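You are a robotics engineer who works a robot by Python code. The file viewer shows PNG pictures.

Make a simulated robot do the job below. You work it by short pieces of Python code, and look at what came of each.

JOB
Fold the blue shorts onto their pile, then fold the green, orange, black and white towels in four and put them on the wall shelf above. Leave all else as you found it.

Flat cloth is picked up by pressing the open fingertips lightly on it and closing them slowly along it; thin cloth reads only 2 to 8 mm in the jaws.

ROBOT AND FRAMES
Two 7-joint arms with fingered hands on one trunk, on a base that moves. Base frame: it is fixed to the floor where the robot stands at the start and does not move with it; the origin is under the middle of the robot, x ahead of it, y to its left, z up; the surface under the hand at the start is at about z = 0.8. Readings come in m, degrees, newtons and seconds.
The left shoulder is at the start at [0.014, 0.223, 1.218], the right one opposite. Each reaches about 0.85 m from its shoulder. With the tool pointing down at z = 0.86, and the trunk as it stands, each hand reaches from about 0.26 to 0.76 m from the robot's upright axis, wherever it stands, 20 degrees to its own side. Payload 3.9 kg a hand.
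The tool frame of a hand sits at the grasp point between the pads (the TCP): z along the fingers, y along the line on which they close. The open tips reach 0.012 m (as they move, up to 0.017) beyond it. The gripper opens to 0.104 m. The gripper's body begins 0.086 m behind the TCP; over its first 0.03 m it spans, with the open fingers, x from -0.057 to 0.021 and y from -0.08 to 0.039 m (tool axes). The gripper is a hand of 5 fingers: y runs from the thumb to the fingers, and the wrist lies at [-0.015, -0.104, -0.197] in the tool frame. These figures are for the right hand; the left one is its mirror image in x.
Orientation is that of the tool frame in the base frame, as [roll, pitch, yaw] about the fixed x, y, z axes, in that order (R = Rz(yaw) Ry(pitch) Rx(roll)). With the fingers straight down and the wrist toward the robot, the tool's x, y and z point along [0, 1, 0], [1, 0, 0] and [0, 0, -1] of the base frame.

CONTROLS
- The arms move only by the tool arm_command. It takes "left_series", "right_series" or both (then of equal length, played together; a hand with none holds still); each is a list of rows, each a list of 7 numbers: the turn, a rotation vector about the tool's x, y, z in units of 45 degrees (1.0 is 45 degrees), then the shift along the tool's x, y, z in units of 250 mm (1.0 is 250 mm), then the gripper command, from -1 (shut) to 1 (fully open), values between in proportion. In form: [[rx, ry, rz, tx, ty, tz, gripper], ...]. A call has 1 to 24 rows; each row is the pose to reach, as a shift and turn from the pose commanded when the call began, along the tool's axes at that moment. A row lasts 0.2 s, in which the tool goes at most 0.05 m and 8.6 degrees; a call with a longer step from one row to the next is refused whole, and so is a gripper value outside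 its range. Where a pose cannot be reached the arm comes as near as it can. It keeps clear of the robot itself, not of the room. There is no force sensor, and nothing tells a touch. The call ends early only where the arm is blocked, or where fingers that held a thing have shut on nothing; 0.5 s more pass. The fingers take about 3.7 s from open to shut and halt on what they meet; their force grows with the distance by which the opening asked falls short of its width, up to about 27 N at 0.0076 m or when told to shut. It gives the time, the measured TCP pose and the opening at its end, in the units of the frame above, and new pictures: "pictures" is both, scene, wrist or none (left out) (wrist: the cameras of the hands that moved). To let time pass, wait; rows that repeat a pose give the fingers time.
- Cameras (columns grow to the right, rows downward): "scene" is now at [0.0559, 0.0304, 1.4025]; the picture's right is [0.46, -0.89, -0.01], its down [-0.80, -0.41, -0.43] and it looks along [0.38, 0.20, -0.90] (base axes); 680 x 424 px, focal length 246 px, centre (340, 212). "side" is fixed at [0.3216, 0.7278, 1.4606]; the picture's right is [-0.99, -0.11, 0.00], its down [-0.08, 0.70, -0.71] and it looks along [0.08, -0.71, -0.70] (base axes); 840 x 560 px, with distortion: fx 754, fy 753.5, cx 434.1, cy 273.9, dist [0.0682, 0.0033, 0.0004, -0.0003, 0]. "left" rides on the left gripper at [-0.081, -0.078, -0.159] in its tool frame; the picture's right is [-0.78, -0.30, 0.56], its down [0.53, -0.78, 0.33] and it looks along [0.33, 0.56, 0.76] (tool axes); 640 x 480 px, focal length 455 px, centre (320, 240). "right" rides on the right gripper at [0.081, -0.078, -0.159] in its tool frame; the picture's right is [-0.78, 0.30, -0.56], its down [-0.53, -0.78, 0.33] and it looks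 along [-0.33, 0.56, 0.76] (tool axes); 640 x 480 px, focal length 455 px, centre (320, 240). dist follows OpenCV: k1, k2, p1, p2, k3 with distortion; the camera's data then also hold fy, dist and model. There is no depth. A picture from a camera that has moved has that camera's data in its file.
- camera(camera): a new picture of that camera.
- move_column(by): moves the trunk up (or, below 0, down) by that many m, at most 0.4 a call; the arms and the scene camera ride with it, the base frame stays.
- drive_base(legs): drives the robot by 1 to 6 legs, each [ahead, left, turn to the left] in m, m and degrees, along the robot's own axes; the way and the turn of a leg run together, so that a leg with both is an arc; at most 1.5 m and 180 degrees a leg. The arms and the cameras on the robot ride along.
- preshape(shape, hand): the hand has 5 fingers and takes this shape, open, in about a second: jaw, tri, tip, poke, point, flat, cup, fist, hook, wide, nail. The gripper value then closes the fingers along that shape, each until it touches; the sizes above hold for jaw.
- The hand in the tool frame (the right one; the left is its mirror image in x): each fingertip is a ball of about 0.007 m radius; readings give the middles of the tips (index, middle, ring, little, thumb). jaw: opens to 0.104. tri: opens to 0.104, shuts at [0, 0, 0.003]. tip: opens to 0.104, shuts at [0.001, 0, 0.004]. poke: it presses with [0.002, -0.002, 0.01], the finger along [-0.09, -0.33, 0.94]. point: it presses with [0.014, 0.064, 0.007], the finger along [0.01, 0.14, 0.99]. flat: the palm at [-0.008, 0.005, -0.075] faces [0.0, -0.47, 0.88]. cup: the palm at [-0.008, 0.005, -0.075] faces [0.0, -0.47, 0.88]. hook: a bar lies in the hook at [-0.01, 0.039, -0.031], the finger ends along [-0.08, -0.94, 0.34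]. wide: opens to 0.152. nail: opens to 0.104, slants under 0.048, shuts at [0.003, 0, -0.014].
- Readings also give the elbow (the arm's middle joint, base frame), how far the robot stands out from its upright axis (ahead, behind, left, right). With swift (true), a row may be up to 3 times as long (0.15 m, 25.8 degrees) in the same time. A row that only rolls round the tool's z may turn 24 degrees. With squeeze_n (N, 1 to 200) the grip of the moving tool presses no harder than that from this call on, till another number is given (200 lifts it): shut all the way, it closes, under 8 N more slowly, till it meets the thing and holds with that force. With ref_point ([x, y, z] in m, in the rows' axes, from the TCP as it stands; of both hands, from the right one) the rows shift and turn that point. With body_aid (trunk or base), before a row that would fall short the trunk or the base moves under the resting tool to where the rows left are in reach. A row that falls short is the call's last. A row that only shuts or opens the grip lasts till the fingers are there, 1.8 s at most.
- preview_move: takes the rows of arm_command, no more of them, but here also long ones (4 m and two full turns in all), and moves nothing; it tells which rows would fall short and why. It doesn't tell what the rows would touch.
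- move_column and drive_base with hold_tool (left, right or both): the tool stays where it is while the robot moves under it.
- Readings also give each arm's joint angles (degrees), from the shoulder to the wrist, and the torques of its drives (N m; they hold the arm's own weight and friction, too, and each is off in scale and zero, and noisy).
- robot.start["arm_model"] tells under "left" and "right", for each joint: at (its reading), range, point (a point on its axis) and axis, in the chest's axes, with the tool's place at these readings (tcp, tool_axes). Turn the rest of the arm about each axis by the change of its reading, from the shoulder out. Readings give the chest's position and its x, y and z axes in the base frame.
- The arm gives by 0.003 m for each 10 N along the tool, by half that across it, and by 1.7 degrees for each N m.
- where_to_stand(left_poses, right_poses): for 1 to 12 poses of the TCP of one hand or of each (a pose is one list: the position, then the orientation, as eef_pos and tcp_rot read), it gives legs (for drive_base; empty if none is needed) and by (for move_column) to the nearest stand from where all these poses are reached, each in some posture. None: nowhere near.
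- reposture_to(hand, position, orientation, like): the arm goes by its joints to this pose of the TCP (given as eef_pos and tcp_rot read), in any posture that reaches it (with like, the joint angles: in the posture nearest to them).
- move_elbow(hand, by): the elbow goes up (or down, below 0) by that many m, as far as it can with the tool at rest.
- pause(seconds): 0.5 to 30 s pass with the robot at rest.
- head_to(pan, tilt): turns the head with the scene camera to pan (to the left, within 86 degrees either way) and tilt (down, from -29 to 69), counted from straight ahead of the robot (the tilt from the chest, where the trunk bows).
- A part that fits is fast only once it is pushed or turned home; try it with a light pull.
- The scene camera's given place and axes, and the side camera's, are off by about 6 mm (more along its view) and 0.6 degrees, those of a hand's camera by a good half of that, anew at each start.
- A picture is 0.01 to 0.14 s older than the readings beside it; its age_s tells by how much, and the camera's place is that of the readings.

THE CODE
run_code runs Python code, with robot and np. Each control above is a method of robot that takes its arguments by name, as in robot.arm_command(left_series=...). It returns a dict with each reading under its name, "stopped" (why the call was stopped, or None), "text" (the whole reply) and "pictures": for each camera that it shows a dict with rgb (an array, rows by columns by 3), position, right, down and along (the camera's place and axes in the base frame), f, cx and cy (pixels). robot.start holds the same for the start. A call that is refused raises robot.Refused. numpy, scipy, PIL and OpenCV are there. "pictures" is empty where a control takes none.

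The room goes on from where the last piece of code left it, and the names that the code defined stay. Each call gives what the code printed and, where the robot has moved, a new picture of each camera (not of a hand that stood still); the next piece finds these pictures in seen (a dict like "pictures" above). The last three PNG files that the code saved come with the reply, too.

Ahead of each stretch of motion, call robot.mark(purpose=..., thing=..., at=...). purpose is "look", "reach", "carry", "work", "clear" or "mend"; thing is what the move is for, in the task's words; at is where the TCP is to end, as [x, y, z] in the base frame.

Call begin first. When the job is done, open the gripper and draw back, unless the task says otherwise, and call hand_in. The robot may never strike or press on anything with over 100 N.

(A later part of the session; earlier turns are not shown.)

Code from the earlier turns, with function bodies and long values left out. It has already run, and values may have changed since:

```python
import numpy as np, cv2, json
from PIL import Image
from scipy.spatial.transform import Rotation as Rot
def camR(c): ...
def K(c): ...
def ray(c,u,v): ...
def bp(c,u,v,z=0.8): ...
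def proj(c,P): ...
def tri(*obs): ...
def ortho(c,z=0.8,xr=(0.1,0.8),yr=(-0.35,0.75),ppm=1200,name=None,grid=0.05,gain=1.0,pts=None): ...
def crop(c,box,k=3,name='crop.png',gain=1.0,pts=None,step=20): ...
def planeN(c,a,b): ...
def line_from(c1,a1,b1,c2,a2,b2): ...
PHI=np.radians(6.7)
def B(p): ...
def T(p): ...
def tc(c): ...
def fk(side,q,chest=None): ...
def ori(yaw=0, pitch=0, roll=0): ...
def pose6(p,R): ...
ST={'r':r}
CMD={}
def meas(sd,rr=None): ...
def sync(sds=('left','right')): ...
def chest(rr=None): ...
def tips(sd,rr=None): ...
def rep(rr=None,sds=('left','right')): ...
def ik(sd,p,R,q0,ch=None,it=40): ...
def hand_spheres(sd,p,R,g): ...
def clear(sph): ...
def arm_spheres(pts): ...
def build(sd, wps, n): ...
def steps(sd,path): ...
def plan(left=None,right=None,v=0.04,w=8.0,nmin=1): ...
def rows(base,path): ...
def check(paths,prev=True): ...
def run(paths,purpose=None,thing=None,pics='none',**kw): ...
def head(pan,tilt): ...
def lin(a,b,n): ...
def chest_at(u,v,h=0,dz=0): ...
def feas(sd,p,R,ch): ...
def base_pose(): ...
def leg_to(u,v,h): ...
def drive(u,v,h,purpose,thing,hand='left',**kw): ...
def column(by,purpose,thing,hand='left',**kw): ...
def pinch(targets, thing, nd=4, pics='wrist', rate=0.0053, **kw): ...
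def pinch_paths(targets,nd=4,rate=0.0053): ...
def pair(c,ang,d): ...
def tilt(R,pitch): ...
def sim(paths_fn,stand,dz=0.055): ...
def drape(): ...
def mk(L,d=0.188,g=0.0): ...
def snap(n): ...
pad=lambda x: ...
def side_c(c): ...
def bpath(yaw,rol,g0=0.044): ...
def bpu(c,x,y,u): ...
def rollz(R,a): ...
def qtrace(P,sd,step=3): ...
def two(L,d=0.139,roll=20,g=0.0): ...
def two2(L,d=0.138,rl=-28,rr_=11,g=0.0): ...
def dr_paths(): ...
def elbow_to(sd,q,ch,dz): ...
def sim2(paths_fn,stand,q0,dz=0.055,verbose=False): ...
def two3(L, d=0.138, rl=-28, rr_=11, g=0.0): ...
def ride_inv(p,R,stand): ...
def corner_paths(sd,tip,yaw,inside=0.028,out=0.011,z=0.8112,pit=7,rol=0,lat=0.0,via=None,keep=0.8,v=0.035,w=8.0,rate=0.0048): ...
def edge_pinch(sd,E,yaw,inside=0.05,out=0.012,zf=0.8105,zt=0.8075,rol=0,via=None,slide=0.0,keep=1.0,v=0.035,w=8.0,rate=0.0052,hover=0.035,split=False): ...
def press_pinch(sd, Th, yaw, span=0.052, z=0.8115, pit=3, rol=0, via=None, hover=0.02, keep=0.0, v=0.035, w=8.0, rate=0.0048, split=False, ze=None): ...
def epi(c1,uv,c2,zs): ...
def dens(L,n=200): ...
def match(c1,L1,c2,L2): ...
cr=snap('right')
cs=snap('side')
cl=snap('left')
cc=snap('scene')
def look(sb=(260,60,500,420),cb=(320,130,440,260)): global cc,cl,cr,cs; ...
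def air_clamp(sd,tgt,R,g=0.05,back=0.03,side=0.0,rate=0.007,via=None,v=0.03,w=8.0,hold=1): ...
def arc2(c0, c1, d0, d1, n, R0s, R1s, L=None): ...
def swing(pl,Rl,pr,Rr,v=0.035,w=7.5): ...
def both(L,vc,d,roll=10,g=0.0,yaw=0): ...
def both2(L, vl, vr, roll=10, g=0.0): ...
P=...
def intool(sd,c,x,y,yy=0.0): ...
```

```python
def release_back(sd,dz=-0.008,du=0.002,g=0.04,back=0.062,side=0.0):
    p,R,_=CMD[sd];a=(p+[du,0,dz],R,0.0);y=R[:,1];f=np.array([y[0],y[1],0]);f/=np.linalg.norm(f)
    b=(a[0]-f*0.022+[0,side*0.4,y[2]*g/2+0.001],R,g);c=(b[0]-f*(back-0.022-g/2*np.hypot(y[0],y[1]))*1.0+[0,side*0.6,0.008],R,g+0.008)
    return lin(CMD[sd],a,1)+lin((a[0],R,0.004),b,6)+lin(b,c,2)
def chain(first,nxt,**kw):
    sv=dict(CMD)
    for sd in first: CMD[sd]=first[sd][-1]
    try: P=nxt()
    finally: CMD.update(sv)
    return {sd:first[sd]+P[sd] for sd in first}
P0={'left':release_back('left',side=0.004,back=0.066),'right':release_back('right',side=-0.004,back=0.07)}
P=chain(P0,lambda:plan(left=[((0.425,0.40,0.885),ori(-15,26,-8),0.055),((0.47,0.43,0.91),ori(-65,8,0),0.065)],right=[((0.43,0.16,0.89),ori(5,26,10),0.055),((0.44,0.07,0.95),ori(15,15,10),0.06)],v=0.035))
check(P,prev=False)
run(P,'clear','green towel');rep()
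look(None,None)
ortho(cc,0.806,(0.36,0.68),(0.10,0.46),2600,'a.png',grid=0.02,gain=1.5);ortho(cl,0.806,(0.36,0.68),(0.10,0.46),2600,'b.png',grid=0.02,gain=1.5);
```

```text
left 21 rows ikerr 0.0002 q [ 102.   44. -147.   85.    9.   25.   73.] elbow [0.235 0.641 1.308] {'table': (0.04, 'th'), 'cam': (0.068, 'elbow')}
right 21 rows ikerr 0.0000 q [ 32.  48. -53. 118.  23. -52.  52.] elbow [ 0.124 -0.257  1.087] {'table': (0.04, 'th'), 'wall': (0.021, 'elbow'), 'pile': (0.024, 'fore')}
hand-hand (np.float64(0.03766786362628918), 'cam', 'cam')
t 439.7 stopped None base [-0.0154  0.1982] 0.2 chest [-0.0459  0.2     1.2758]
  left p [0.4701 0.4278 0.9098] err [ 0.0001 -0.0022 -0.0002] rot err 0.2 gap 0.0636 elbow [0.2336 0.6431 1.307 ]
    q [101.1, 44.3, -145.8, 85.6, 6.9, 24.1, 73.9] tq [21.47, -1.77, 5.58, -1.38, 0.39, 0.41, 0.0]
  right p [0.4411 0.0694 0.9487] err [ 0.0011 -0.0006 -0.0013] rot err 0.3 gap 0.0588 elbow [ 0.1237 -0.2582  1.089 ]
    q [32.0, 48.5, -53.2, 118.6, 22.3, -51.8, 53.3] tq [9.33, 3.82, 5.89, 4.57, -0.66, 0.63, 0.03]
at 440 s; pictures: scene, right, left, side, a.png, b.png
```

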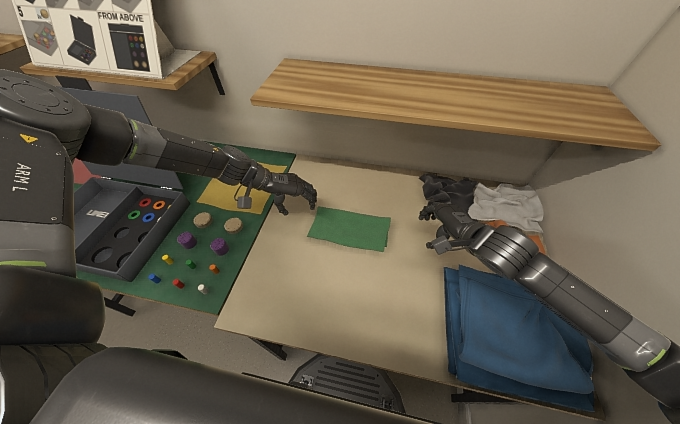

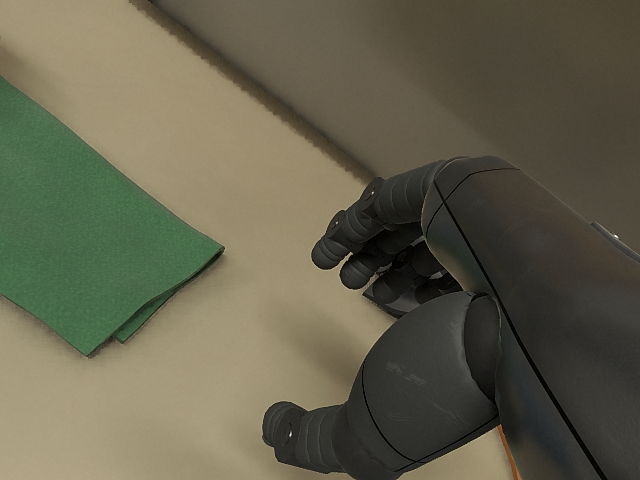

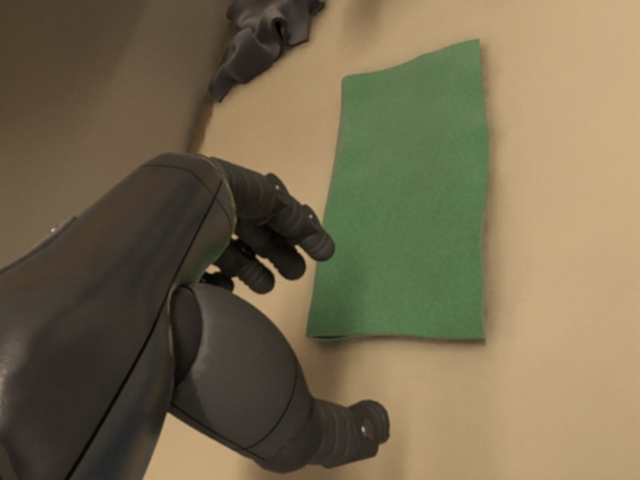

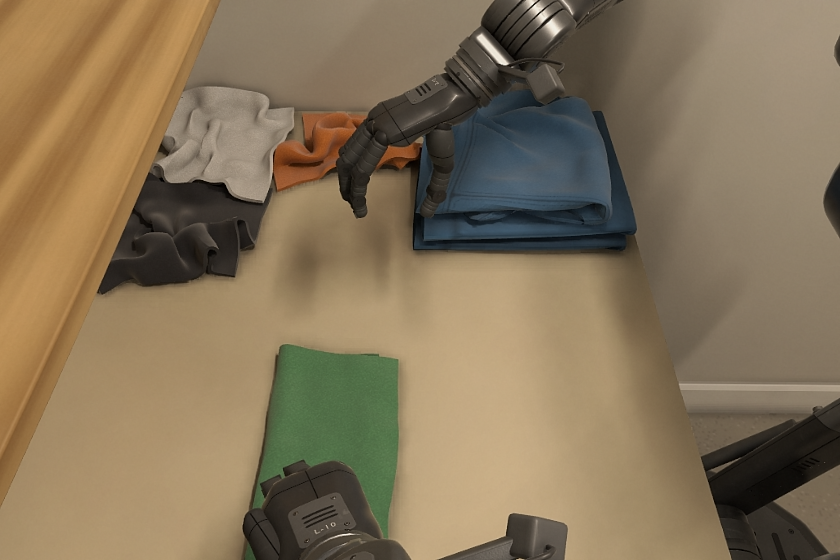

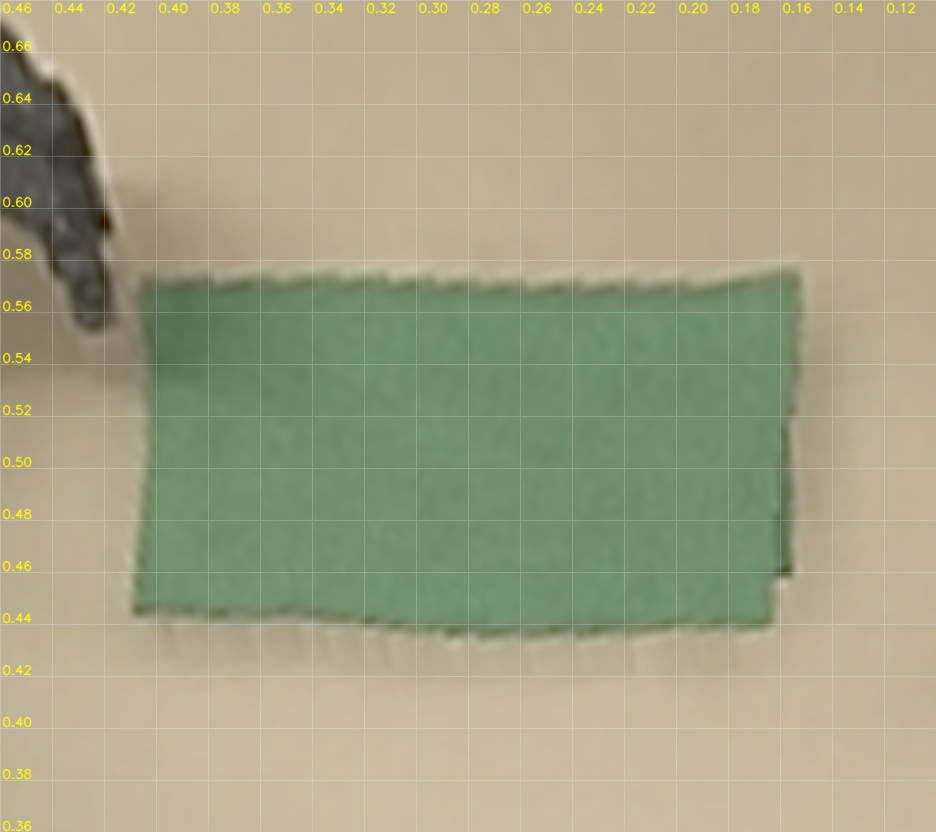

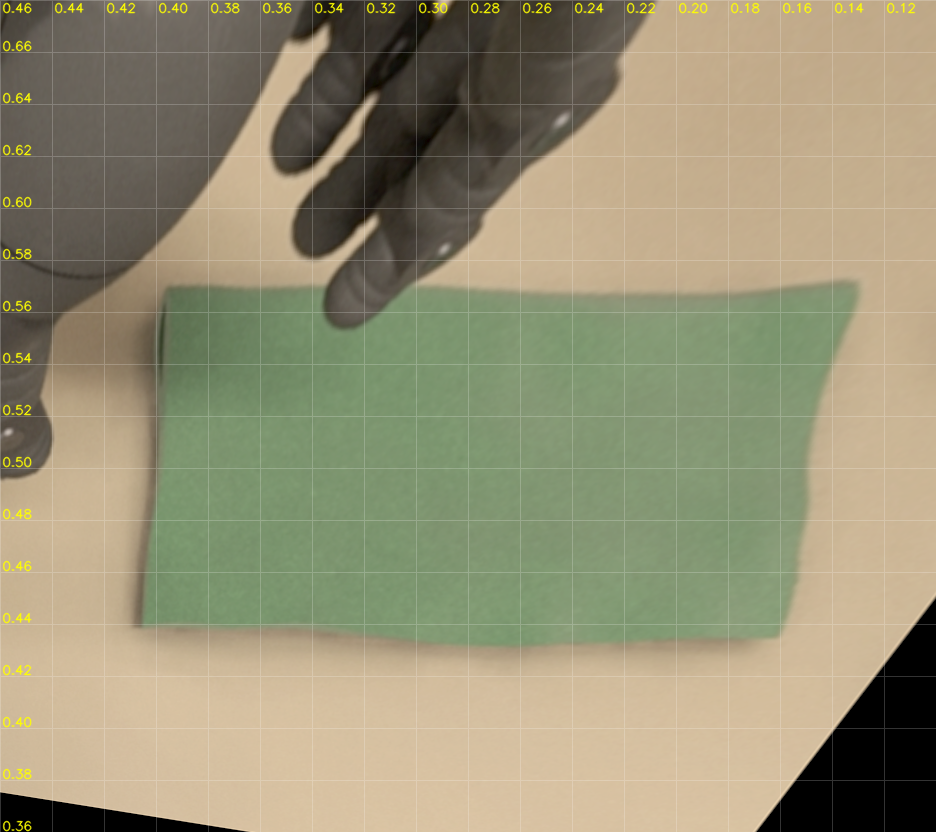

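```python
def mid_pinch(sd,C,yaw,g=0.08,z=0.8145,pit=1.0,rol=0,via=None,hover=0.03,gstop=0.03,rate=0.0052):
    R=ori(yaw,pit,rol);dn=np.array([C[0],C[1],z]);H=(dn+[0,0,hover],R,g)
    P1=plan(**{sd:(via or [])+[H]},v=0.035,nmin=max(1,int(np.ceil(abs(g-CMD[sd][2])/0.0056))))[sd]
    a=(dn,R,g)
    return P1+lin(H,(dn+[0,0,0.006],R,g),2)+[a]+lin(a,(dn,R,gstop),int(np.ceil((g-gstop)/rate)))
P={'left':mid_pinch('left',(0.503,0.279),-88,rol=3,via=[((0.495,0.33,0.885),ori(-82,3,3),0.075)])}
check(P);qtrace(P,'left')
```

```text
left 19 rows ikerr 0.0003 q [  84.   12. -145.   55.    7.   34.   71.] elbow [0.312 0.481 1.226] {'table': (0.047, 'f'), 'shelf': (0.06, 'wrist'), 'cam': (0.051, 'elbow')}
preview: every row is in reach
left fingertips at the last pose, as now bent (base frame): [[0.467, 0.295, 0.811], [0.484, 0.298, 0.812], [0.5, 0.299, 0.817], [0.514, 0.3, 0.829], [0.461, 0.374, 0.811]]
    [100, 40, -146, 83, 7, 25, 74]
    [95, 22, -145, 71, 6, 30, 73]
    [87, 13, -145, 59, 6, 33, 72]
    [84, 12, -145, 55, 7, 34, 71]
    [84, 12, -145, 55, 7, 34, 71]
    [84, 12, -145, 55, 7, 34, 71]
    [84, 12, -145, 55, 7, 34, 71]
at 440 s; pictures: scene, side
```

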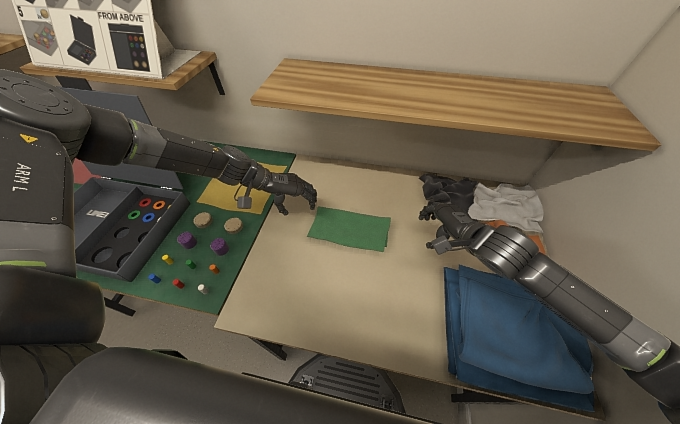

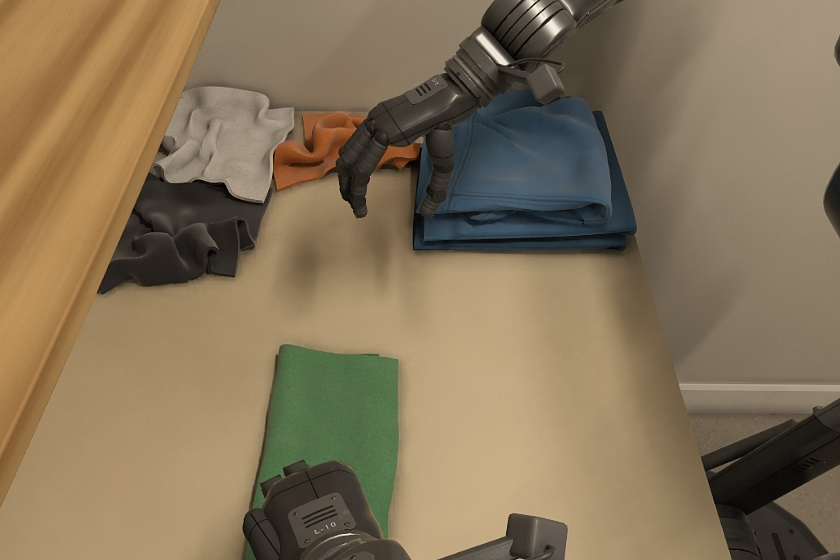

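```python
P={'left':mid_pinch('left',(0.505,0.280),-88,rol=1,gstop=0.036,via=[((0.495,0.33,0.885),ori(-82,3,2),0.075)])}
run(P,'reach','green towel');rep(sds=['left']);print(tips('left'))
look(sb=(220,320,460,560),cb=(290,170,410,270));Image.fromarray(cl['rgb']).save('b.png')
```

```text
t 446.0 stopped None base [-0.0154  0.1982] 0.2 chest [-0.0457  0.1987  1.2749]
  left p [0.5054 0.2761 0.8167] err [ 0.0004 -0.0039  0.0022] rot err 0.1 gap 0.0308 elbow [0.3007 0.5024 1.197 ]
    q [77.9, 16.9, -126.4, 52.6, -21.6, 38.6, 87.2] tq [22.9, 0.44, 3.82, -1.89, 0.07, 0.23, 0.05]
[[0.5003 0.2561 0.814 ]
 [0.5172 0.2536 0.8141]
 [0.5339 0.2581 0.8178]
 [0.548  0.2563 0.8297]
 [0.5037 0.2923 0.815 ]]
at 446 s; pictures: scene, left, side, a.png, c.png, b.png
```

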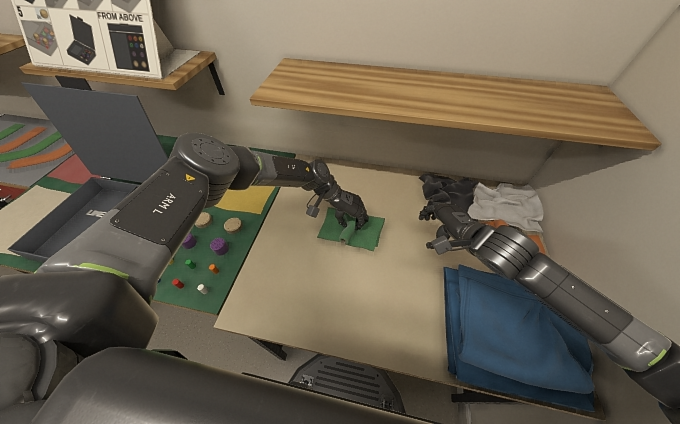

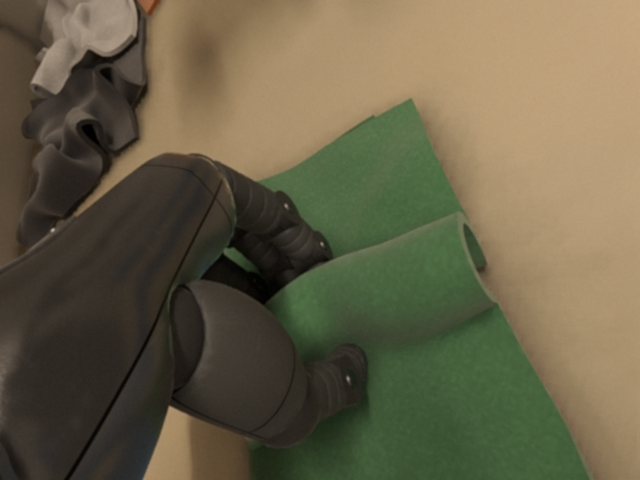

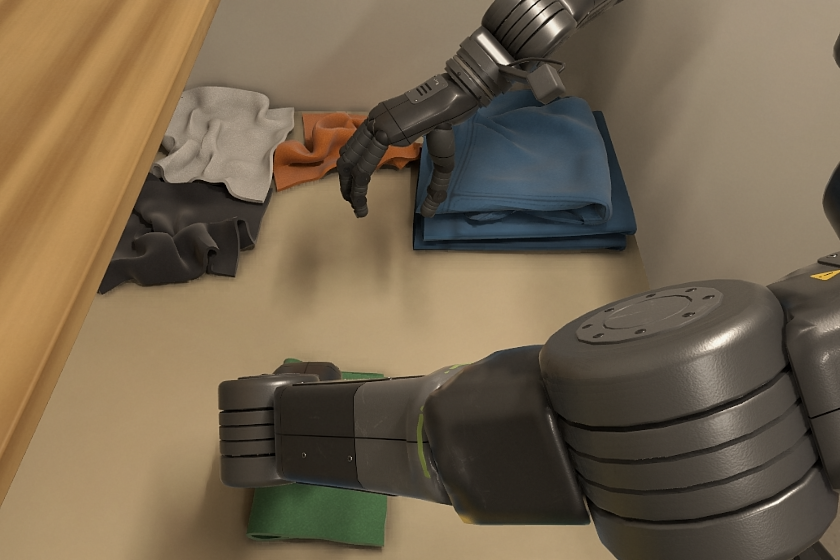

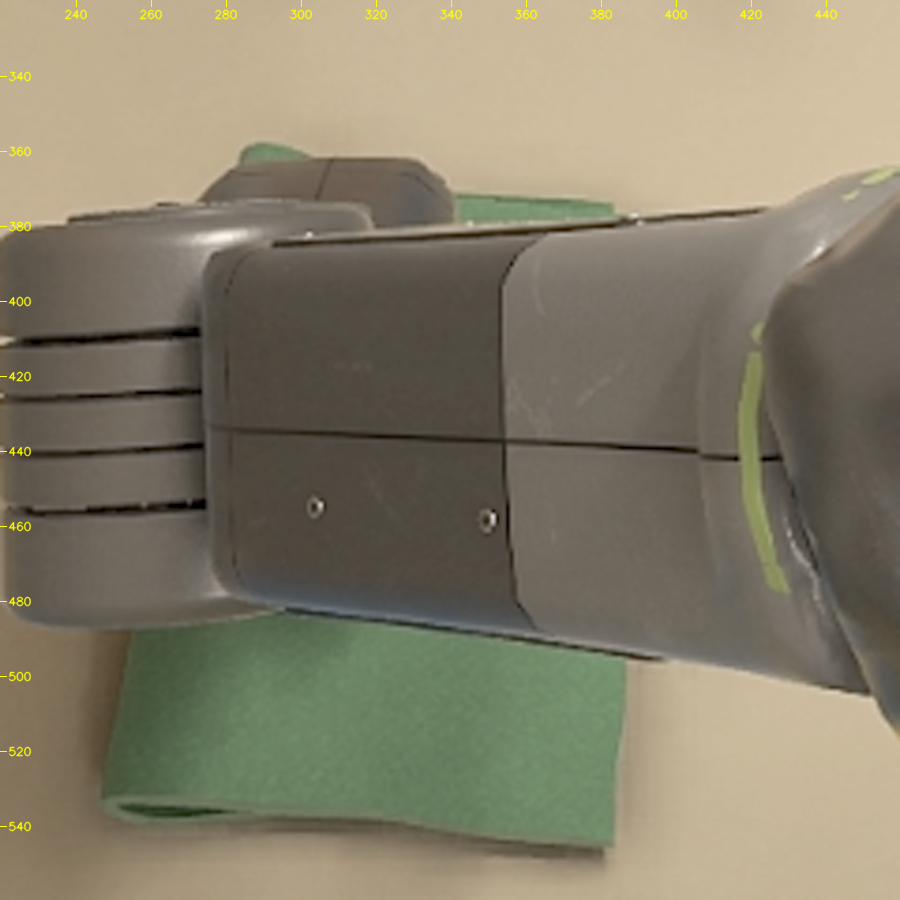

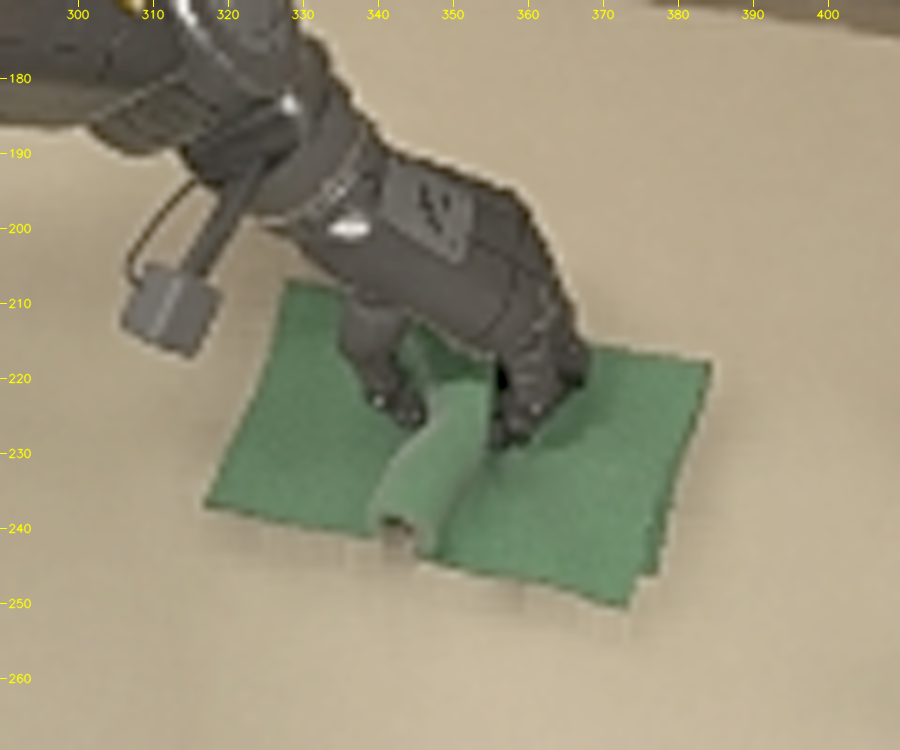

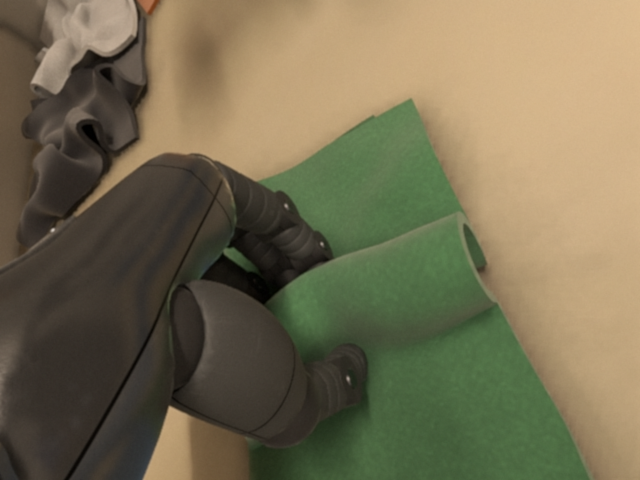

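```python
a=CMD['left'];b=(a[0]+[0,0,0.001],a[1],0.0)
run({'left':lin(a,b,7)+[b]},'reach','green towel',squeeze_n=12);rep(sds=['left']);print(tips('left'))
look(None,None);ortho(cc,0.807,(0.38,0.64),(0.14,0.42),3200,'a.png',grid=0.02,gain=1.5,pts=[meas('left')[0]]);
```

```text
t 448.4 stopped None base [-0.0154  0.1982] 0.2 chest [-0.0456  0.1989  1.2749]
  left p [0.506  0.277  0.8172] err [ 0.001  -0.003   0.0017] rot err 0.1 gap 0.0179 elbow [0.3007 0.5024 1.198 ]
    q [78.0, 16.9, -126.5, 52.6, -21.6, 38.7, 87.3] tq [23.37, -1.07, 4.3, -1.42, 0.37, 0.08, 0.05]
[[0.5004 0.2611 0.8144]
 [0.5177 0.2625 0.8147]
 [0.534  0.2654 0.8175]
 [0.5479 0.2651 0.8303]
 [0.5061 0.2879 0.8156]]
at 449 s; pictures: scene, left, side, a.png
```

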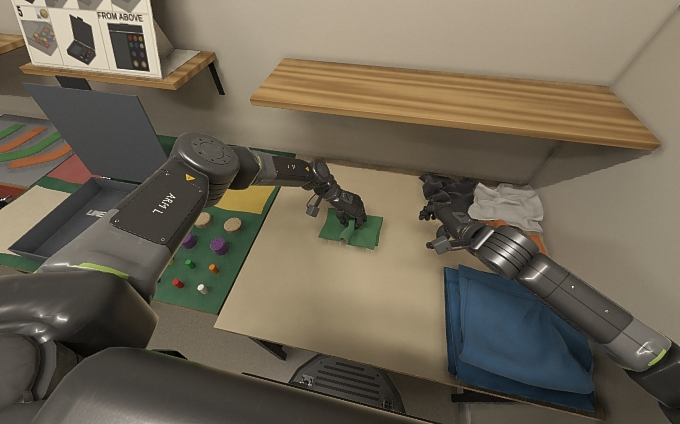

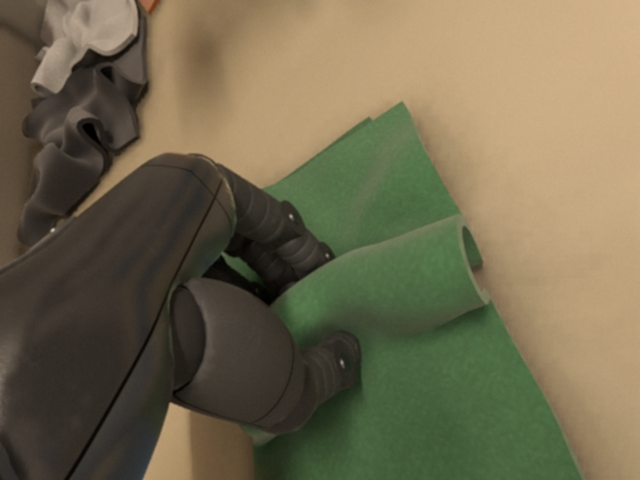

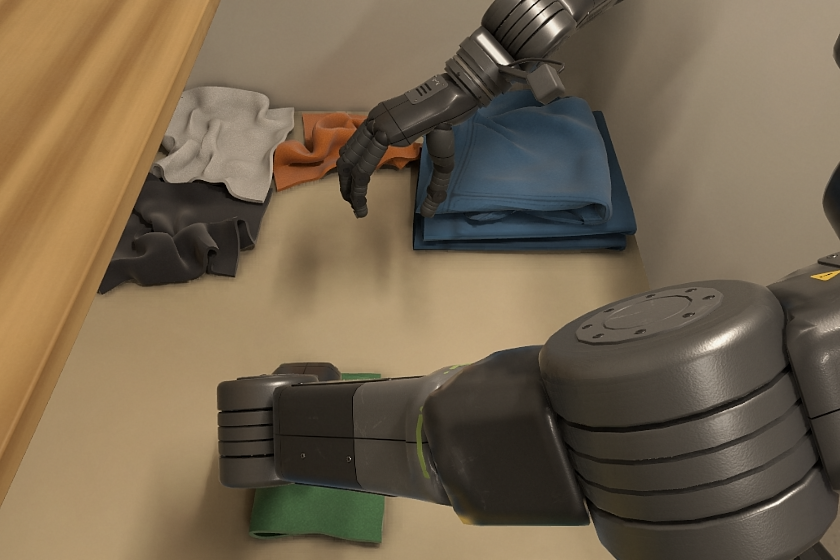

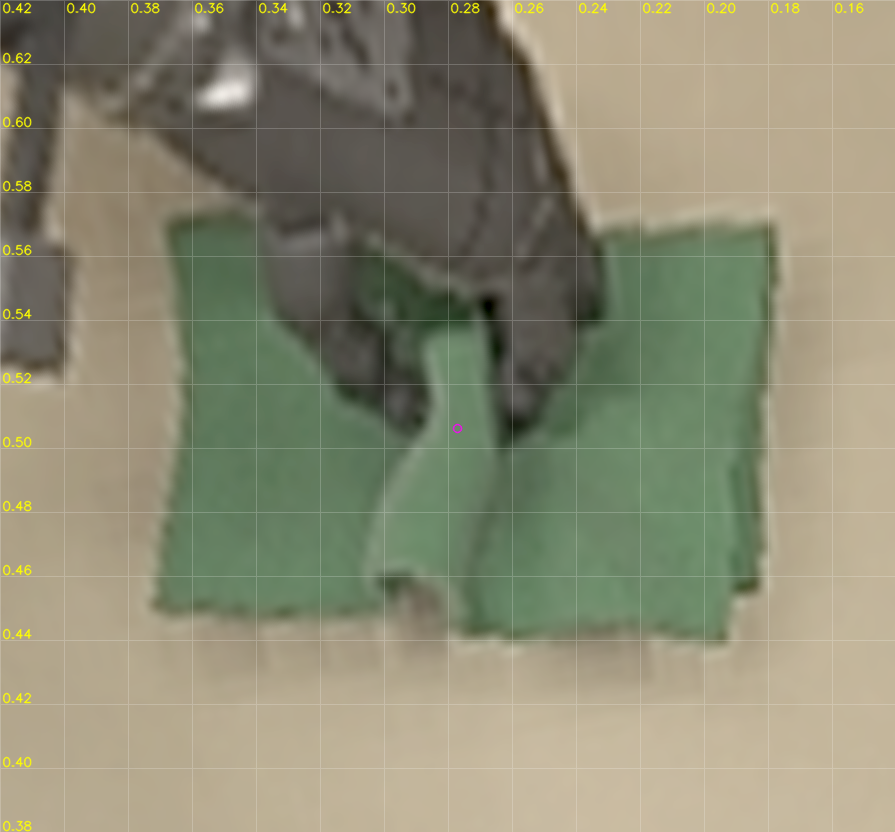

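```python
W=[((0.50,0.285,0.90),ori(-85,2,1),0.0),((0.46,0.34,1.04),ori(-55,12,0),0.0),((0.47,0.39,1.20),ori(-22,30,0),0.0),((0.56,0.41,1.29),ori(-5,42,0),0.0),((0.68,0.42,1.295),ori(0,45,0),0.0),((0.76,0.42,1.275),ori(0,45,0),0.0)]
P=plan(left=W,v=0.042)
check(P);qtrace(P,'left',2)
```

```text
left 26 rows ikerr 0.0030 q [ 117.   25. -133.   63.   26.  -25.  106.] elbow [0.271 0.544 1.401] {'table': (0.064, 'f'), 'shelf': (0.039, 'wrist'), 'cam': (0.029, 'elbow')}
preview: left hand would fall short: row 16, 17, 18, 19, 20, 21, 22, 23, 24 (row 16: joint 5, 7 at its end (1 is at the shoulder); short by 0.027 m and 4.0 degrees; another posture of the arm reaches the last pose; with body_aid the robot looks for a place from which the rows are in reach)
left fingertips at the last pose, as now bent (base frame): [[0.718, 0.499, 1.283], [0.716, 0.516, 1.284], [0.711, 0.533, 1.285], [0.701, 0.546, 1.294], [0.698, 0.503, 1.267]]
    [80, 19, -127, 56, -22, 38, 89]
    [87, 22, -129, 64, -22, 36, 93]
    [94, 27, -131, 76, -22, 30, 100]
    [106, 36, -136, 93, -23, 18, 111]
    [120, 42, -145, 107, -23, 7, 122]
    [131, 51, -147, 117, 47, -7, 60]
    [138, 58, -144, 124, 35, -22, 77]
    [143, 59, -141, 128, 32, -34, 88]
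    [143, 52, -137, 119, 30, -41, 97]
    [137, 45, -135, 108, 25, -42, 103]
    [130, 38, -134, 94, 24, -38, 106]
    [125, 32, -133, 81, 25, -33, 106]
    [119, 27, -133, 69, 25, -27, 106]
    [117, 25, -133, 63, 26, -25, 106]
at 449 s; pictures: scene, side
```

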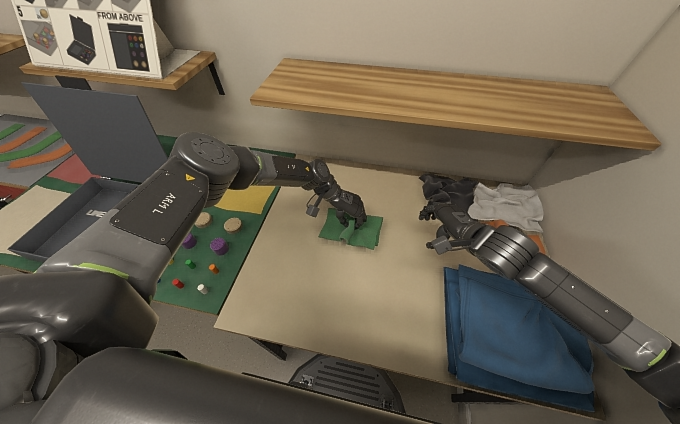

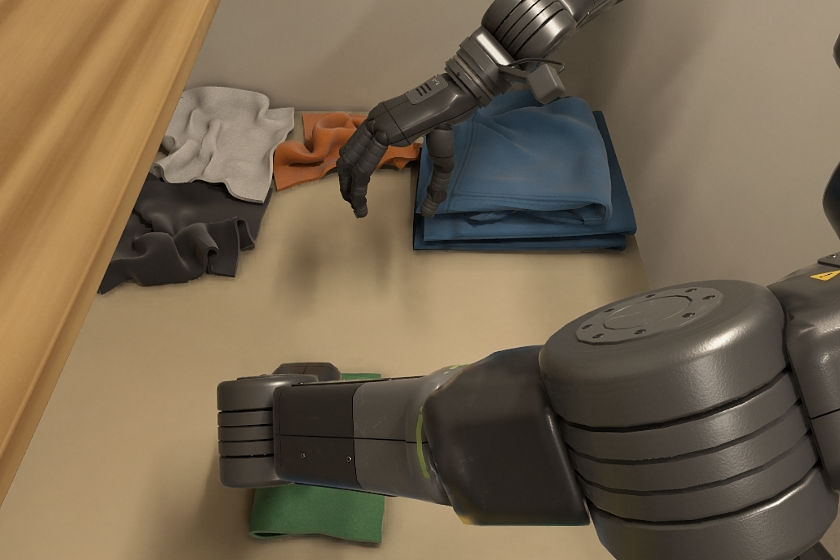

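```python
top=[((0.56,0.41,1.29),ori(0,42,0),0.0),((0.68,0.42,1.295),ori(0,45,0),0.0),((0.76,0.42,1.275),ori(0,45,0),0.0)]
def pv(P):
    n=len(next(iter(P.values())));idx=np.unique(np.linspace(0,n-1,min(n,24)).round().astype(int))
    return robot.preview_move(**{sd+'_series':rows(CMD[sd],[x[i] for i in idx]) for sd,x in P.items()})['text'].split('\n')[0]
for W in [[((0.495,0.29,0.90),ori(-78,0,3),0.0),((0.47,0.34,0.97),ori(-25,0,8),0.0),((0.47,0.39,1.14),ori(0,22,0),0.0)],
          [((0.495,0.29,0.90),ori(-78,0,0),0.0),((0.47,0.34,0.97),ori(-20,8,-15),0.0),((0.47,0.39,1.14),ori(5,28,-10),0.0)],
          [((0.495,0.29,0.90),ori(-78,-5,10),0.0),((0.47,0.33,0.99),ori(-35,0,25),0.0),((0.47,0.39,1.15),ori(0,25,10),0.0)]]:
    P=plan(left=W+top,v=0.042);check(P,prev=False);print(pv(P));qtrace(P,'left',3)
```

```text
left 32 rows ikerr 0.0047 q [ 117.   25. -132.   63.   26.  -25.  105.] elbow [0.271 0.545 1.4  ] {'table': (0.065, 'f'), 'shelf': (0.056, 'wrist'), 'cam': (0.018, 'elbow')}
left hand would fall short: row 10, 11, 12, 13, 14, 15, 16, 17, 18, 19, 20, 21, 22, 23, 24 (row 10: joint 5, 7 at its end (1 is at the shoulder); short by 0.007 m and 4.0 degrees; another posture of the arm reaches the last pose; with body_aid the robot looks for a place from which the rows are in reach)
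    [81, 19, -128, 58, -22, 36, 90]
    [93, 24, -134, 75, -24, 26, 103]
    [105, 23, -146, 89, -25, 8, 123]
    [110, 27, -145, 102, 42, -16, 69]
    [113, 30, -142, 111, 40, -37, 87]
    [124, 42, -140, 124, 33, -50, 101]
    [137, 48, -137, 130, 35, -58, 104]
    [142, 47, -135, 119, 33, -52, 101]
    [134, 42, -134, 104, 26, -45, 104]
    [126, 34, -133, 85, 24, -35, 105]
    [119, 27, -132, 68, 25, -27, 105]
    [117, 25, -132, 63, 26, -25, 105]
left 33 rows ikerr 0.0002 q [ 122.   19. -146.   63.   22.  -22.  122.] elbow [0.268 0.52  1.425] {'table': (0.065, 'f'), 'shelf': (0.049, 'wrist'), 'cam': (0.027, 'elbow')}
every row is in reach
    [81, 19, -128, 57, -22, 37, 90]
    [92, 23, -133, 72, -23, 30, 102]
    [99, 28, -137, 84, -21, 18, 115]
    [104, 33, -143, 95, -16, 2, 126]
    [110, 38, -147, 106, -1, -13, 129]
    [120, 45, -147, 122, 9, -37, 125]
    [136, 46, -147, 133, 19, -56, 125]
    [149, 42, -147, 124, 29, -50, 116]
    [144, 36, -147, 110, 24, -44, 117]
    [135, 29, -147, 90, 21, -34, 121]
    [127, 23, -146, 73, 21, -26, 122]
    [122, 19, -146, 63, 22, -22, 122]
left 32 rows ikerr 0.0444 q [ 119.   23. -138.   63.   25.  -24.  112.] elbow [0.27  0.536 1.411] {'table': (0.064, 'f'), 'shelf': (0.067, 'wrist'), 'cam': (0.036, 'elbow')}
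left hand would fall short: row 9, 10, 11, 12, 13, 14, 15, 16, 17, 18, 19, 20, 21, 22, 23, 24 (row 9: joint 5, 7 at its end (1 is at the shoulder); short by 0.013 m and 6.0 degrees; another posture of the arm reaches the last pose; with body_aid the robot looks for a place from which the rows are in reach)
    [82, 19, -129, 60, -23, 34, 91]
    [97, 20, -140, 80, -29, 17, 109]
    [110, 17, -147, 93, -77, 4, 172]
    [114, 21, -146, 109, 33, -32, 74]
    [120, 23, -145, 118, 33, -50, 91]
    [129, 31, -144, 127, 33, -60, 104]
    [140, 38, -142, 131, 35, -64, 110]
    [146, 42, -141, 120, 32, -52, 106]
    [138, 39, -140, 104, 25, -43, 110]
    [129, 31, -139, 85, 23, -34, 112]
    [121, 25, -138, 68, 24, -26, 112]
    [119, 23, -138, 63, 25, -24, 112]
at 449 s; pictures: scene, side
```

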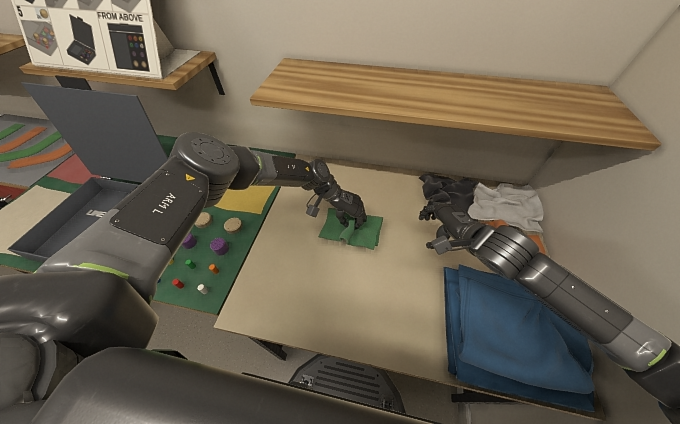

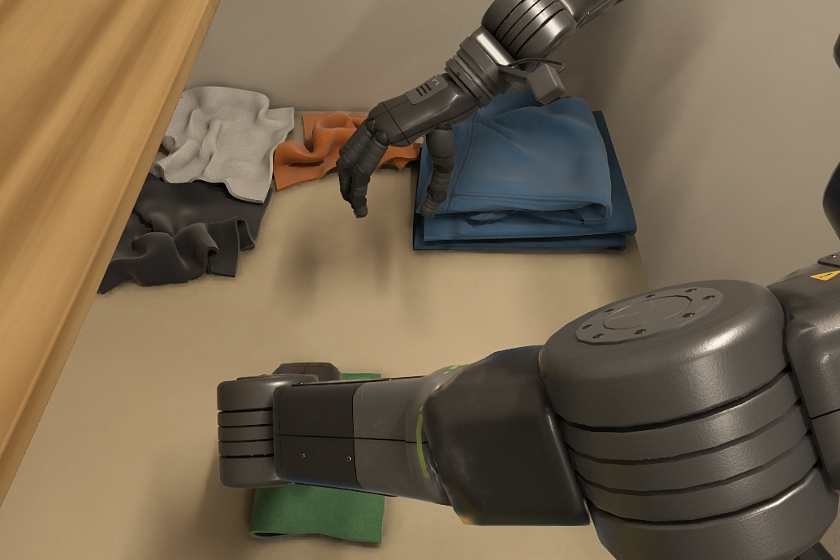

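```python
def jpath(sd,q0,q1,n=10,show=True):
    worst={}
    for t in np.linspace(0,1,n+1):
        q=np.array(q0)+(np.array(q1)-np.array(q0))*t;p,R,pts=fk(sd,q,chest())
        for k,x in clear(hand_spheres(sd,p,R,0.01)+arm_spheres(pts)).items():
            if k not in worst or x[0]<worst[k][0]:worst[k]=x
        if show: print('  ',p.round(3),'z',R[:,2].round(2),'y',R[:,1].round(2),'elbow',pts[3].round(2))
    print({k:(round(float(x[0]),3),x[1]) for k,x in worst.items() if x[0]<0.1})
P1=plan(left=[((0.495,0.29,0.93),ori(-80,0,0),0.0)],v=0.03)
q=ST['r']['left_joint angles']
for p,R,g in P1['left']: q,e=ik('left',p,R,q)
print(q.round(0))
pT=np.array([0.50,0.41,1.28]);RT=ori(0,40,0)
q1,e=ik('left',pT,RT,[70,45,-65,125,20,-75,75]);print(q1.round(0),e)
jpath('left',q,q1)
qq=q1
for p,R in [((0.6,0.42,1.295),ori(0,45,0)),((0.68,0.42,1.295),ori(0,45,0)),((0.76,0.42,1.275),ori(0,45,0)),((0.72,0.42,1.225),ori(0,45,0)),((0.665,0.42,1.195),ori(0,45,0)),((0.59,0.42,1.22),ori(0,45,0))]:
    qq,e=ik('left',np.array(p),R,qq);_,_,pts=fk('left',qq,chest());print(qq.round(0),round(e,4),pts[3].round(2),{k:(round(float(x[0]),3),x[1]) for k,x in clear(hand_spheres('left',np.array(p),R,0.02)+arm_spheres(pts)).items() if x[0]<0.1})
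```

```text
[  98.   25. -134.   76.  -24.   31.  106.]
[ 44.  -6. -92.   5.  -5. -22.  70.] 1.5787420688563285
   [ 0.346  0.948 -0.418] z [-0.   -0.64  0.77] y [-0.96  0.22  0.18] elbow [ 0.58  1.01 -0.85]
   [ 0.324  0.975 -0.38 ] z [-0.04 -0.55  0.83] y [-0.94  0.31  0.16] elbow [ 0.56  1.   -0.82]
   [ 0.308  0.999 -0.346] z [-0.07 -0.46  0.88] y [-0.9   0.41  0.14] elbow [ 0.54  0.99 -0.8 ]
   [ 0.299  1.017 -0.313] z [-0.07 -0.38  0.92] y [-0.85  0.5   0.14] elbow [ 0.53  0.97 -0.77]
   [ 0.298  1.027 -0.282] z [-0.05 -0.31  0.95] y [-0.79  0.59  0.15] elbow [ 0.51  0.95 -0.75]
   [ 0.306  1.026 -0.252] z [-0.   -0.26  0.97] y [-0.71  0.68  0.18] elbow [ 0.49  0.93 -0.73]
   [ 0.323  1.013 -0.224] z [ 0.07 -0.24  0.97] y [-0.62  0.75  0.23] elbow [ 0.47  0.91 -0.72]
   [ 0.346  0.985 -0.2  ] z [ 0.15 -0.25  0.95] y [-0.52  0.8   0.3 ] elbow [ 0.45  0.88 -0.7 ]
   [ 0.376  0.94  -0.18 ] z [ 0.25 -0.3   0.92] y [-0.39  0.83  0.38] elbow [ 0.43  0.86 -0.69]
   [ 0.408  0.879 -0.169] z [ 0.35 -0.39  0.85] y [-0.26  0.83  0.49] elbow [ 0.41  0.83 -0.69]
   [ 0.44   0.802 -0.171] z [ 0.44 -0.49  0.75] y [-0.12  0.79  0.6 ] elbow [ 0.39  0.8  -0.69]
{}
[ 38.  -2. -89.   5.  -9. -20.  62.] 1.5633 [ 0.41  0.77 -0.69] {}
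[ 36.   1. -80.   5. -14. -18.  49.] 1.5599 [ 0.43  0.76 -0.69] {}
[ 35.   4. -63.   5. -23. -16.  33.] 1.5447 [ 0.44  0.75 -0.69] {'back': (0.078, 'f')}
[ 33.   6. -30.   4. -48. -12.  16.] 1.4901 [ 0.46  0.75 -0.69] {'shelf': (0.053, 'th')}
[ 31.   5. -19.   4. -86. -12.  36.] 1.4559 [ 0.46  0.74 -0.69] {'shelf': (0.023, 'th')}
[ 26.   1.  -0.  11. -92. -10.  16.] 1.4728 [ 0.45  0.72 -0.69] {'shelf': (0.076, 'th')}
at 449 s; pictures: none, as the robot has not moved
```

```python
RT=Rot.from_euler('z',PHI).as_matrix();RT_SAVE=RT.copy()
rep()
import types
GL=set()
for n_,f_ in list(globals().items()):
    if isinstance(f_,types.FunctionType) and f_.__globals__ is globals():
        def walk(co):
            for x in co.co_names:
                if x in globals() and not isinstance(globals()[x],(types.FunctionType,types.ModuleType,type)): GL.add(x)
            for c in co.co_consts:
                if isinstance(c,types.CodeType): walk(c)
        walk(f_.__code__)
print(sorted(GL))
q=ST['r']['left_joint angles']
for p,R,g in P1['left']: q,e=ik('left',p,R,q)
p_up=np.array([0.50,0.41,1.28]);R_up=ori(0,40,0)
q1,e=ik('left',p_up,R_up,[70,45,-65,125,20,-75,75]);print(q.round(0),q1.round(0),e)
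jpath('left',q,q1)
qq=q1
for p,R in [((0.6,0.42,1.295),ori(0,45,0)),((0.68,0.42,1.295),ori(0,45,0)),((0.76,0.42,1.275),ori(0,45,0)),((0.72,0.42,1.225),ori(0,45,0)),((0.665,0.42,1.195),ori(0,45,0)),((0.59,0.42,1.22),ori(0,45,0))]:
    qq,e=ik('left',np.array(p),R,qq);_,_,pts=fk('left',qq,chest());print(qq.round(0),round(e,4),pts[3].round(2),{k:(round(float(x[0]),3),x[1]) for k,x in clear(hand_spheres('left',np.array(p),R,0.02)+arm_spheres(pts)).items() if x[0]<0.1})
```

```text
t 448.4 stopped None base [-0.0154  0.1982] 0.2 chest [-0.0456  0.1989  1.2749]
  left p [0.506  0.277  0.8172] err [ 0.001  -0.003   0.0017] rot err 0.1 gap 0.0179 elbow [0.3007 0.5024 1.198 ]
    q [78.0, 16.9, -126.5, 52.6, -21.6, 38.7, 87.3] tq [23.37, -1.07, 4.3, -1.42, 0.37, 0.08, 0.05]
  right p [0.4408 0.0686 0.9483] err [ 0.0008 -0.0014 -0.0017] rot err 0.4 gap 0.0588 elbow [ 0.1237 -0.2582  1.088 ]
    q [32.1, 48.6, -53.2, 118.8, 22.3, -51.9, 53.4] tq [9.78, 4.32, 5.87, 4.47, -0.57, 0.68, 0.02]
['AM', 'BOX', 'CMD', 'DR', 'H', 'R0', 'RT', 'SEEDS', 'SF', 'ST', 'cc', 'cl', 'cr', 'cs', 'r_', 'robot']
[  98.   25. -134.   76.  -24.   31.  106.] [ 80.  57. -59. 128.  29. -78.  65.] 5.595120985137032e-06
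   [0.495 0.29  0.93 ] z [-0. -0. -1.] y [ 0.17 -0.98  0.  ] elbow [0.3  0.55 1.3 ]
   [0.512 0.241 0.967] z [ 0.12 -0.19 -0.97] y [ 0.25 -0.94  0.22] elbow [0.29 0.56 1.3 ]
   [0.531 0.21  1.015] z [ 0.25 -0.33 -0.91] y [ 0.33 -0.85  0.4 ] elbow [0.28 0.58 1.29]
   [0.55  0.199 1.067] z [ 0.37 -0.41 -0.83] y [ 0.41 -0.74  0.54] elbow [0.27 0.59 1.28]
   [0.565 0.205 1.117] z [ 0.48 -0.43 -0.76] y [ 0.48 -0.6   0.64] elbow [0.26 0.61 1.27]
   [0.575 0.225 1.163] z [ 0.57 -0.41 -0.71] y [ 0.54 -0.47  0.7 ] elbow [0.25 0.62 1.27]
   [0.577 0.255 1.202] z [ 0.64 -0.35 -0.68] y [ 0.59 -0.34  0.73] elbow [0.24 0.63 1.26]
   [0.57  0.291 1.232] z [ 0.68 -0.28 -0.68] y [ 0.64 -0.23  0.73] elbow [0.23 0.65 1.26]
   [0.555 0.33  1.255] z [ 0.69 -0.19 -0.7 ] y [ 0.69 -0.13  0.71] elbow [0.22 0.66 1.26]
   [0.531 0.37  1.27 ] z [ 0.68 -0.1  -0.73] y [ 0.73 -0.06  0.68] elbow [0.2  0.67 1.25]
   [0.5  0.41 1.28] z [ 0.64 -0.   -0.77] y [ 0.77 -0.    0.64] elbow [0.19 0.69 1.25]
{'shelf': (-0.003, 'f'), 'cam': (0.062, 'elbow')}
[ 80.  49. -61. 108.  22. -64.  60.] 0.0 [0.22 0.66 1.25] {'cam': (0.078, 'fore')}
[ 82.  40. -63.  88.  22. -53.  55.] 0.0 [0.25 0.62 1.25] {'cam': (0.082, 'fore')}
[ 84.  29. -65.  63.  23. -40.  50.] 0.0 [0.29 0.57 1.25] {'back': (0.078, 'f'), 'cam': (0.096, 'elbow')}
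[ 76.  36. -63.  78.  14. -44.  58.] 0.0 [0.26 0.6  1.22] {'shelf': (0.053, 'th')}
[ 69.  43. -62.  94.   8. -50.  65.] 0.0 [0.23 0.63 1.19] {'shelf': (0.023, 'th')}
[ 68.  51. -60. 113.  11. -61.  66.] 0.0 [0.2  0.67 1.2 ] {'shelf': (0.076, 'th')}
at 449 s; pictures: none, as the robot has not moved
```

```python
P1=plan(left=[((0.49,0.295,0.90),ori(-82,0,0),0.0),((0.46,0.33,0.945),ori(-60,3,-5),0.0)],v=0.035)
q=ST['r']['left_joint angles']
for p,R,g in P1['left']: q,e=ik('left',p,R,q)
p_up=np.array([0.45,0.40,1.12]);R_up=ori(0,32,0)
q1,e=ik('left',p_up,R_up,[35,45,-50,125,5,-70,75]);print(q.round(0),q1.round(0),e)
jpath('left',q,q1)
qq=q1
for p,R in [((0.48,0.41,1.22),ori(0,40,0)),((0.56,0.42,1.29),ori(0,45,0)),((0.68,0.42,1.295),ori(0,45,0)),((0.76,0.42,1.275),ori(0,45,0)),((0.72,0.42,1.225),ori(0,45,0)),((0.665,0.42,1.195),ori(0,45,0)),((0.59,0.42,1.22),ori(0,45,0))]:
    qq,e=ik('left',np.array(p),R,qq);_,_,pts=fk('left',qq,chest());print(qq.round(0),round(e,4),pts[3].round(2),{k:(round(float(x[0]),3),x[1]) for k,x in clear(hand_spheres('left',np.array(p),R,0.02)+arm_spheres(pts)).items() if x[0]<0.1})
```

```text
[ 106.   35. -142.   94.  -22.   15.  120.] [ 43.  54. -48. 137.  10. -80.  65.] 1.1605134593010209e-05
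   [0.46  0.33  0.945] z [-0.05 -0.09 -0.99] y [ 0.5  -0.86  0.05] elbow [0.26 0.6  1.33]
   [0.46  0.271 0.96 ] z [ 0.05 -0.25 -0.97] y [ 0.51 -0.83  0.24] elbow [0.26 0.61 1.31]
   [0.462 0.229 0.985] z [ 0.15 -0.37 -0.92] y [ 0.53 -0.75  0.39] elbow [0.26 0.61 1.28]
   [0.468 0.207 1.015] z [ 0.25 -0.45 -0.86] y [ 0.57 -0.65  0.51] elbow [0.25 0.62 1.25]
   [0.476 0.201 1.045] z [ 0.35 -0.48 -0.8 ] y [ 0.61 -0.54  0.59] elbow [0.24 0.63 1.23]
   [0.484 0.212 1.071] z [ 0.44 -0.46 -0.77] y [ 0.65 -0.42  0.63] elbow [0.23 0.64 1.21]
   [0.489 0.236 1.092] z [ 0.52 -0.41 -0.75] y [ 0.69 -0.31  0.65] elbow [0.22 0.65 1.19]
   [0.49  0.27  1.107] z [ 0.57 -0.33 -0.76] y [ 0.73 -0.22  0.64] elbow [0.2  0.65 1.17]
   [0.484 0.31  1.115] z [ 0.58 -0.23 -0.78] y [ 0.77 -0.13  0.62] elbow [0.18 0.66 1.16]
   [0.471 0.355 1.119] z [ 0.57 -0.12 -0.81] y [ 0.81 -0.06  0.58] elbow [0.16 0.67 1.15]
   [0.45 0.4  1.12] z [ 0.53  0.   -0.85] y [0.85 0.   0.53] elbow [0.14 0.68 1.14]
{'shelf': (0.081, 'f'), 'cam': (0.031, 'elbow')}
[ 55.  53. -42. 135.  17. -80.  59.] 0.0002 [0.17 0.68 1.17] {}
[ 65.  47. -42. 117.  20. -72.  51.] 0.0 [0.21 0.65 1.19] {}
[ 72.  35. -46.  88.  19. -57.  43.] 0.0 [0.26 0.6  1.2 ] {}
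[ 77.  25. -48.  63.  19. -42.  38.] 0.0 [0.29 0.55 1.22] {'back': (0.078, 'f')}
[ 67.  31. -47.  78.  12. -46.  45.] 0.0 [0.26 0.58 1.18] {'shelf': (0.053, 'th')}
[ 58.  37. -45.  94.   8. -52.  51.] 0.0 [0.23 0.61 1.15] {'shelf': (0.023, 'th')}
[ 55.  44. -42. 113.  10. -63.  53.] 0.0 [0.2  0.64 1.15] {'shelf': (0.076, 'th')}
at 449 s; pictures: none, as the robot has not moved
```

```python
def trace(sd,path,q,step=3,show=True):
    worst={};emax=0
    for i,(p,R,g) in enumerate(path):
        q,e=ik(sd,p,R,q);_,_,pts=fk(sd,q,chest());emax=max(emax,e)
        for k,x in clear(hand_spheres(sd,p,R,g)+arm_spheres(pts)).items():
            if k not in worst or x[0]<worst[k][0]:worst[k]=x
        if show and (i%step==0 or i==len(path)-1): print('   ',q.round(0).astype(int).tolist(),pts[3].round(2))
    print(' err %.4f'%emax,{k:(round(float(x[0]),3),x[1]) for k,x in worst.items() if x[0]<0.08});return q
Pa=plan(left=[((0.495,0.29,0.90),ori(-78,0,-3),0.0),((0.475,0.34,0.975),ori(-25,8,-15),0.0)],v=0.04)
q=trace('left',Pa['left'],ST['r']['left_joint angles'])
q2=elbow_to('left',q,chest(),-0.2);print(q2.round(0),fk('left',q2,chest())[2][3])
Pb=chain(Pa,lambda:plan(left=[((0.47,0.39,1.15),ori(0,28,-5),0.0)]+top,v=0.042))['left'][len(Pa['left']):]
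trace('left',Pb,q2)
```

```text
[81, 19, -128, 57, -22, 37, 91] [0.3  0.51 1.21]
    [94, 24, -133, 72, -22, 31, 106] [0.3  0.54 1.28]
    [103, 32, -139, 89, -18, 14, 123] [0.27 0.58 1.33]
    [111, 36, -147, 101, -12, -2, 134] [0.25 0.6  1.36]
    [112, 39, -147, 105, 0, -10, 128] [0.24 0.62 1.36]
 err 0.0002 {'table': (0.068, 'f'), 'shelf': (0.042, 'wrist'), 'cam': (0.025, 'elbow')}
[ 112.   39. -147.  105.   -0.  -10.  128.] [0.2433 0.6178 1.357 ]
    [114, 41, -147, 109, 7, -14, 122] [0.23 0.63 1.37]
    [125, 47, -147, 122, 15, -32, 116] [0.19 0.65 1.4 ]
    [137, 46, -147, 132, 21, -54, 120] [0.17 0.65 1.44]
    [149, 43, -147, 125, 29, -49, 113] [0.14 0.64 1.48]
    [144, 36, -147, 109, 24, -43, 117] [0.17 0.61 1.48]
    [134, 28, -146, 87, 21, -33, 121] [0.22 0.56 1.47]
    [124, 21, -146, 68, 21, -24, 122] [0.26 0.53 1.44]
    [122, 20, -146, 63, 22, -22, 122] [0.27 0.52 1.42]
 err 0.0002 {'cam': (0.038, 'elbow')}
at 449 s; pictures: none, as the robot has not moved
```

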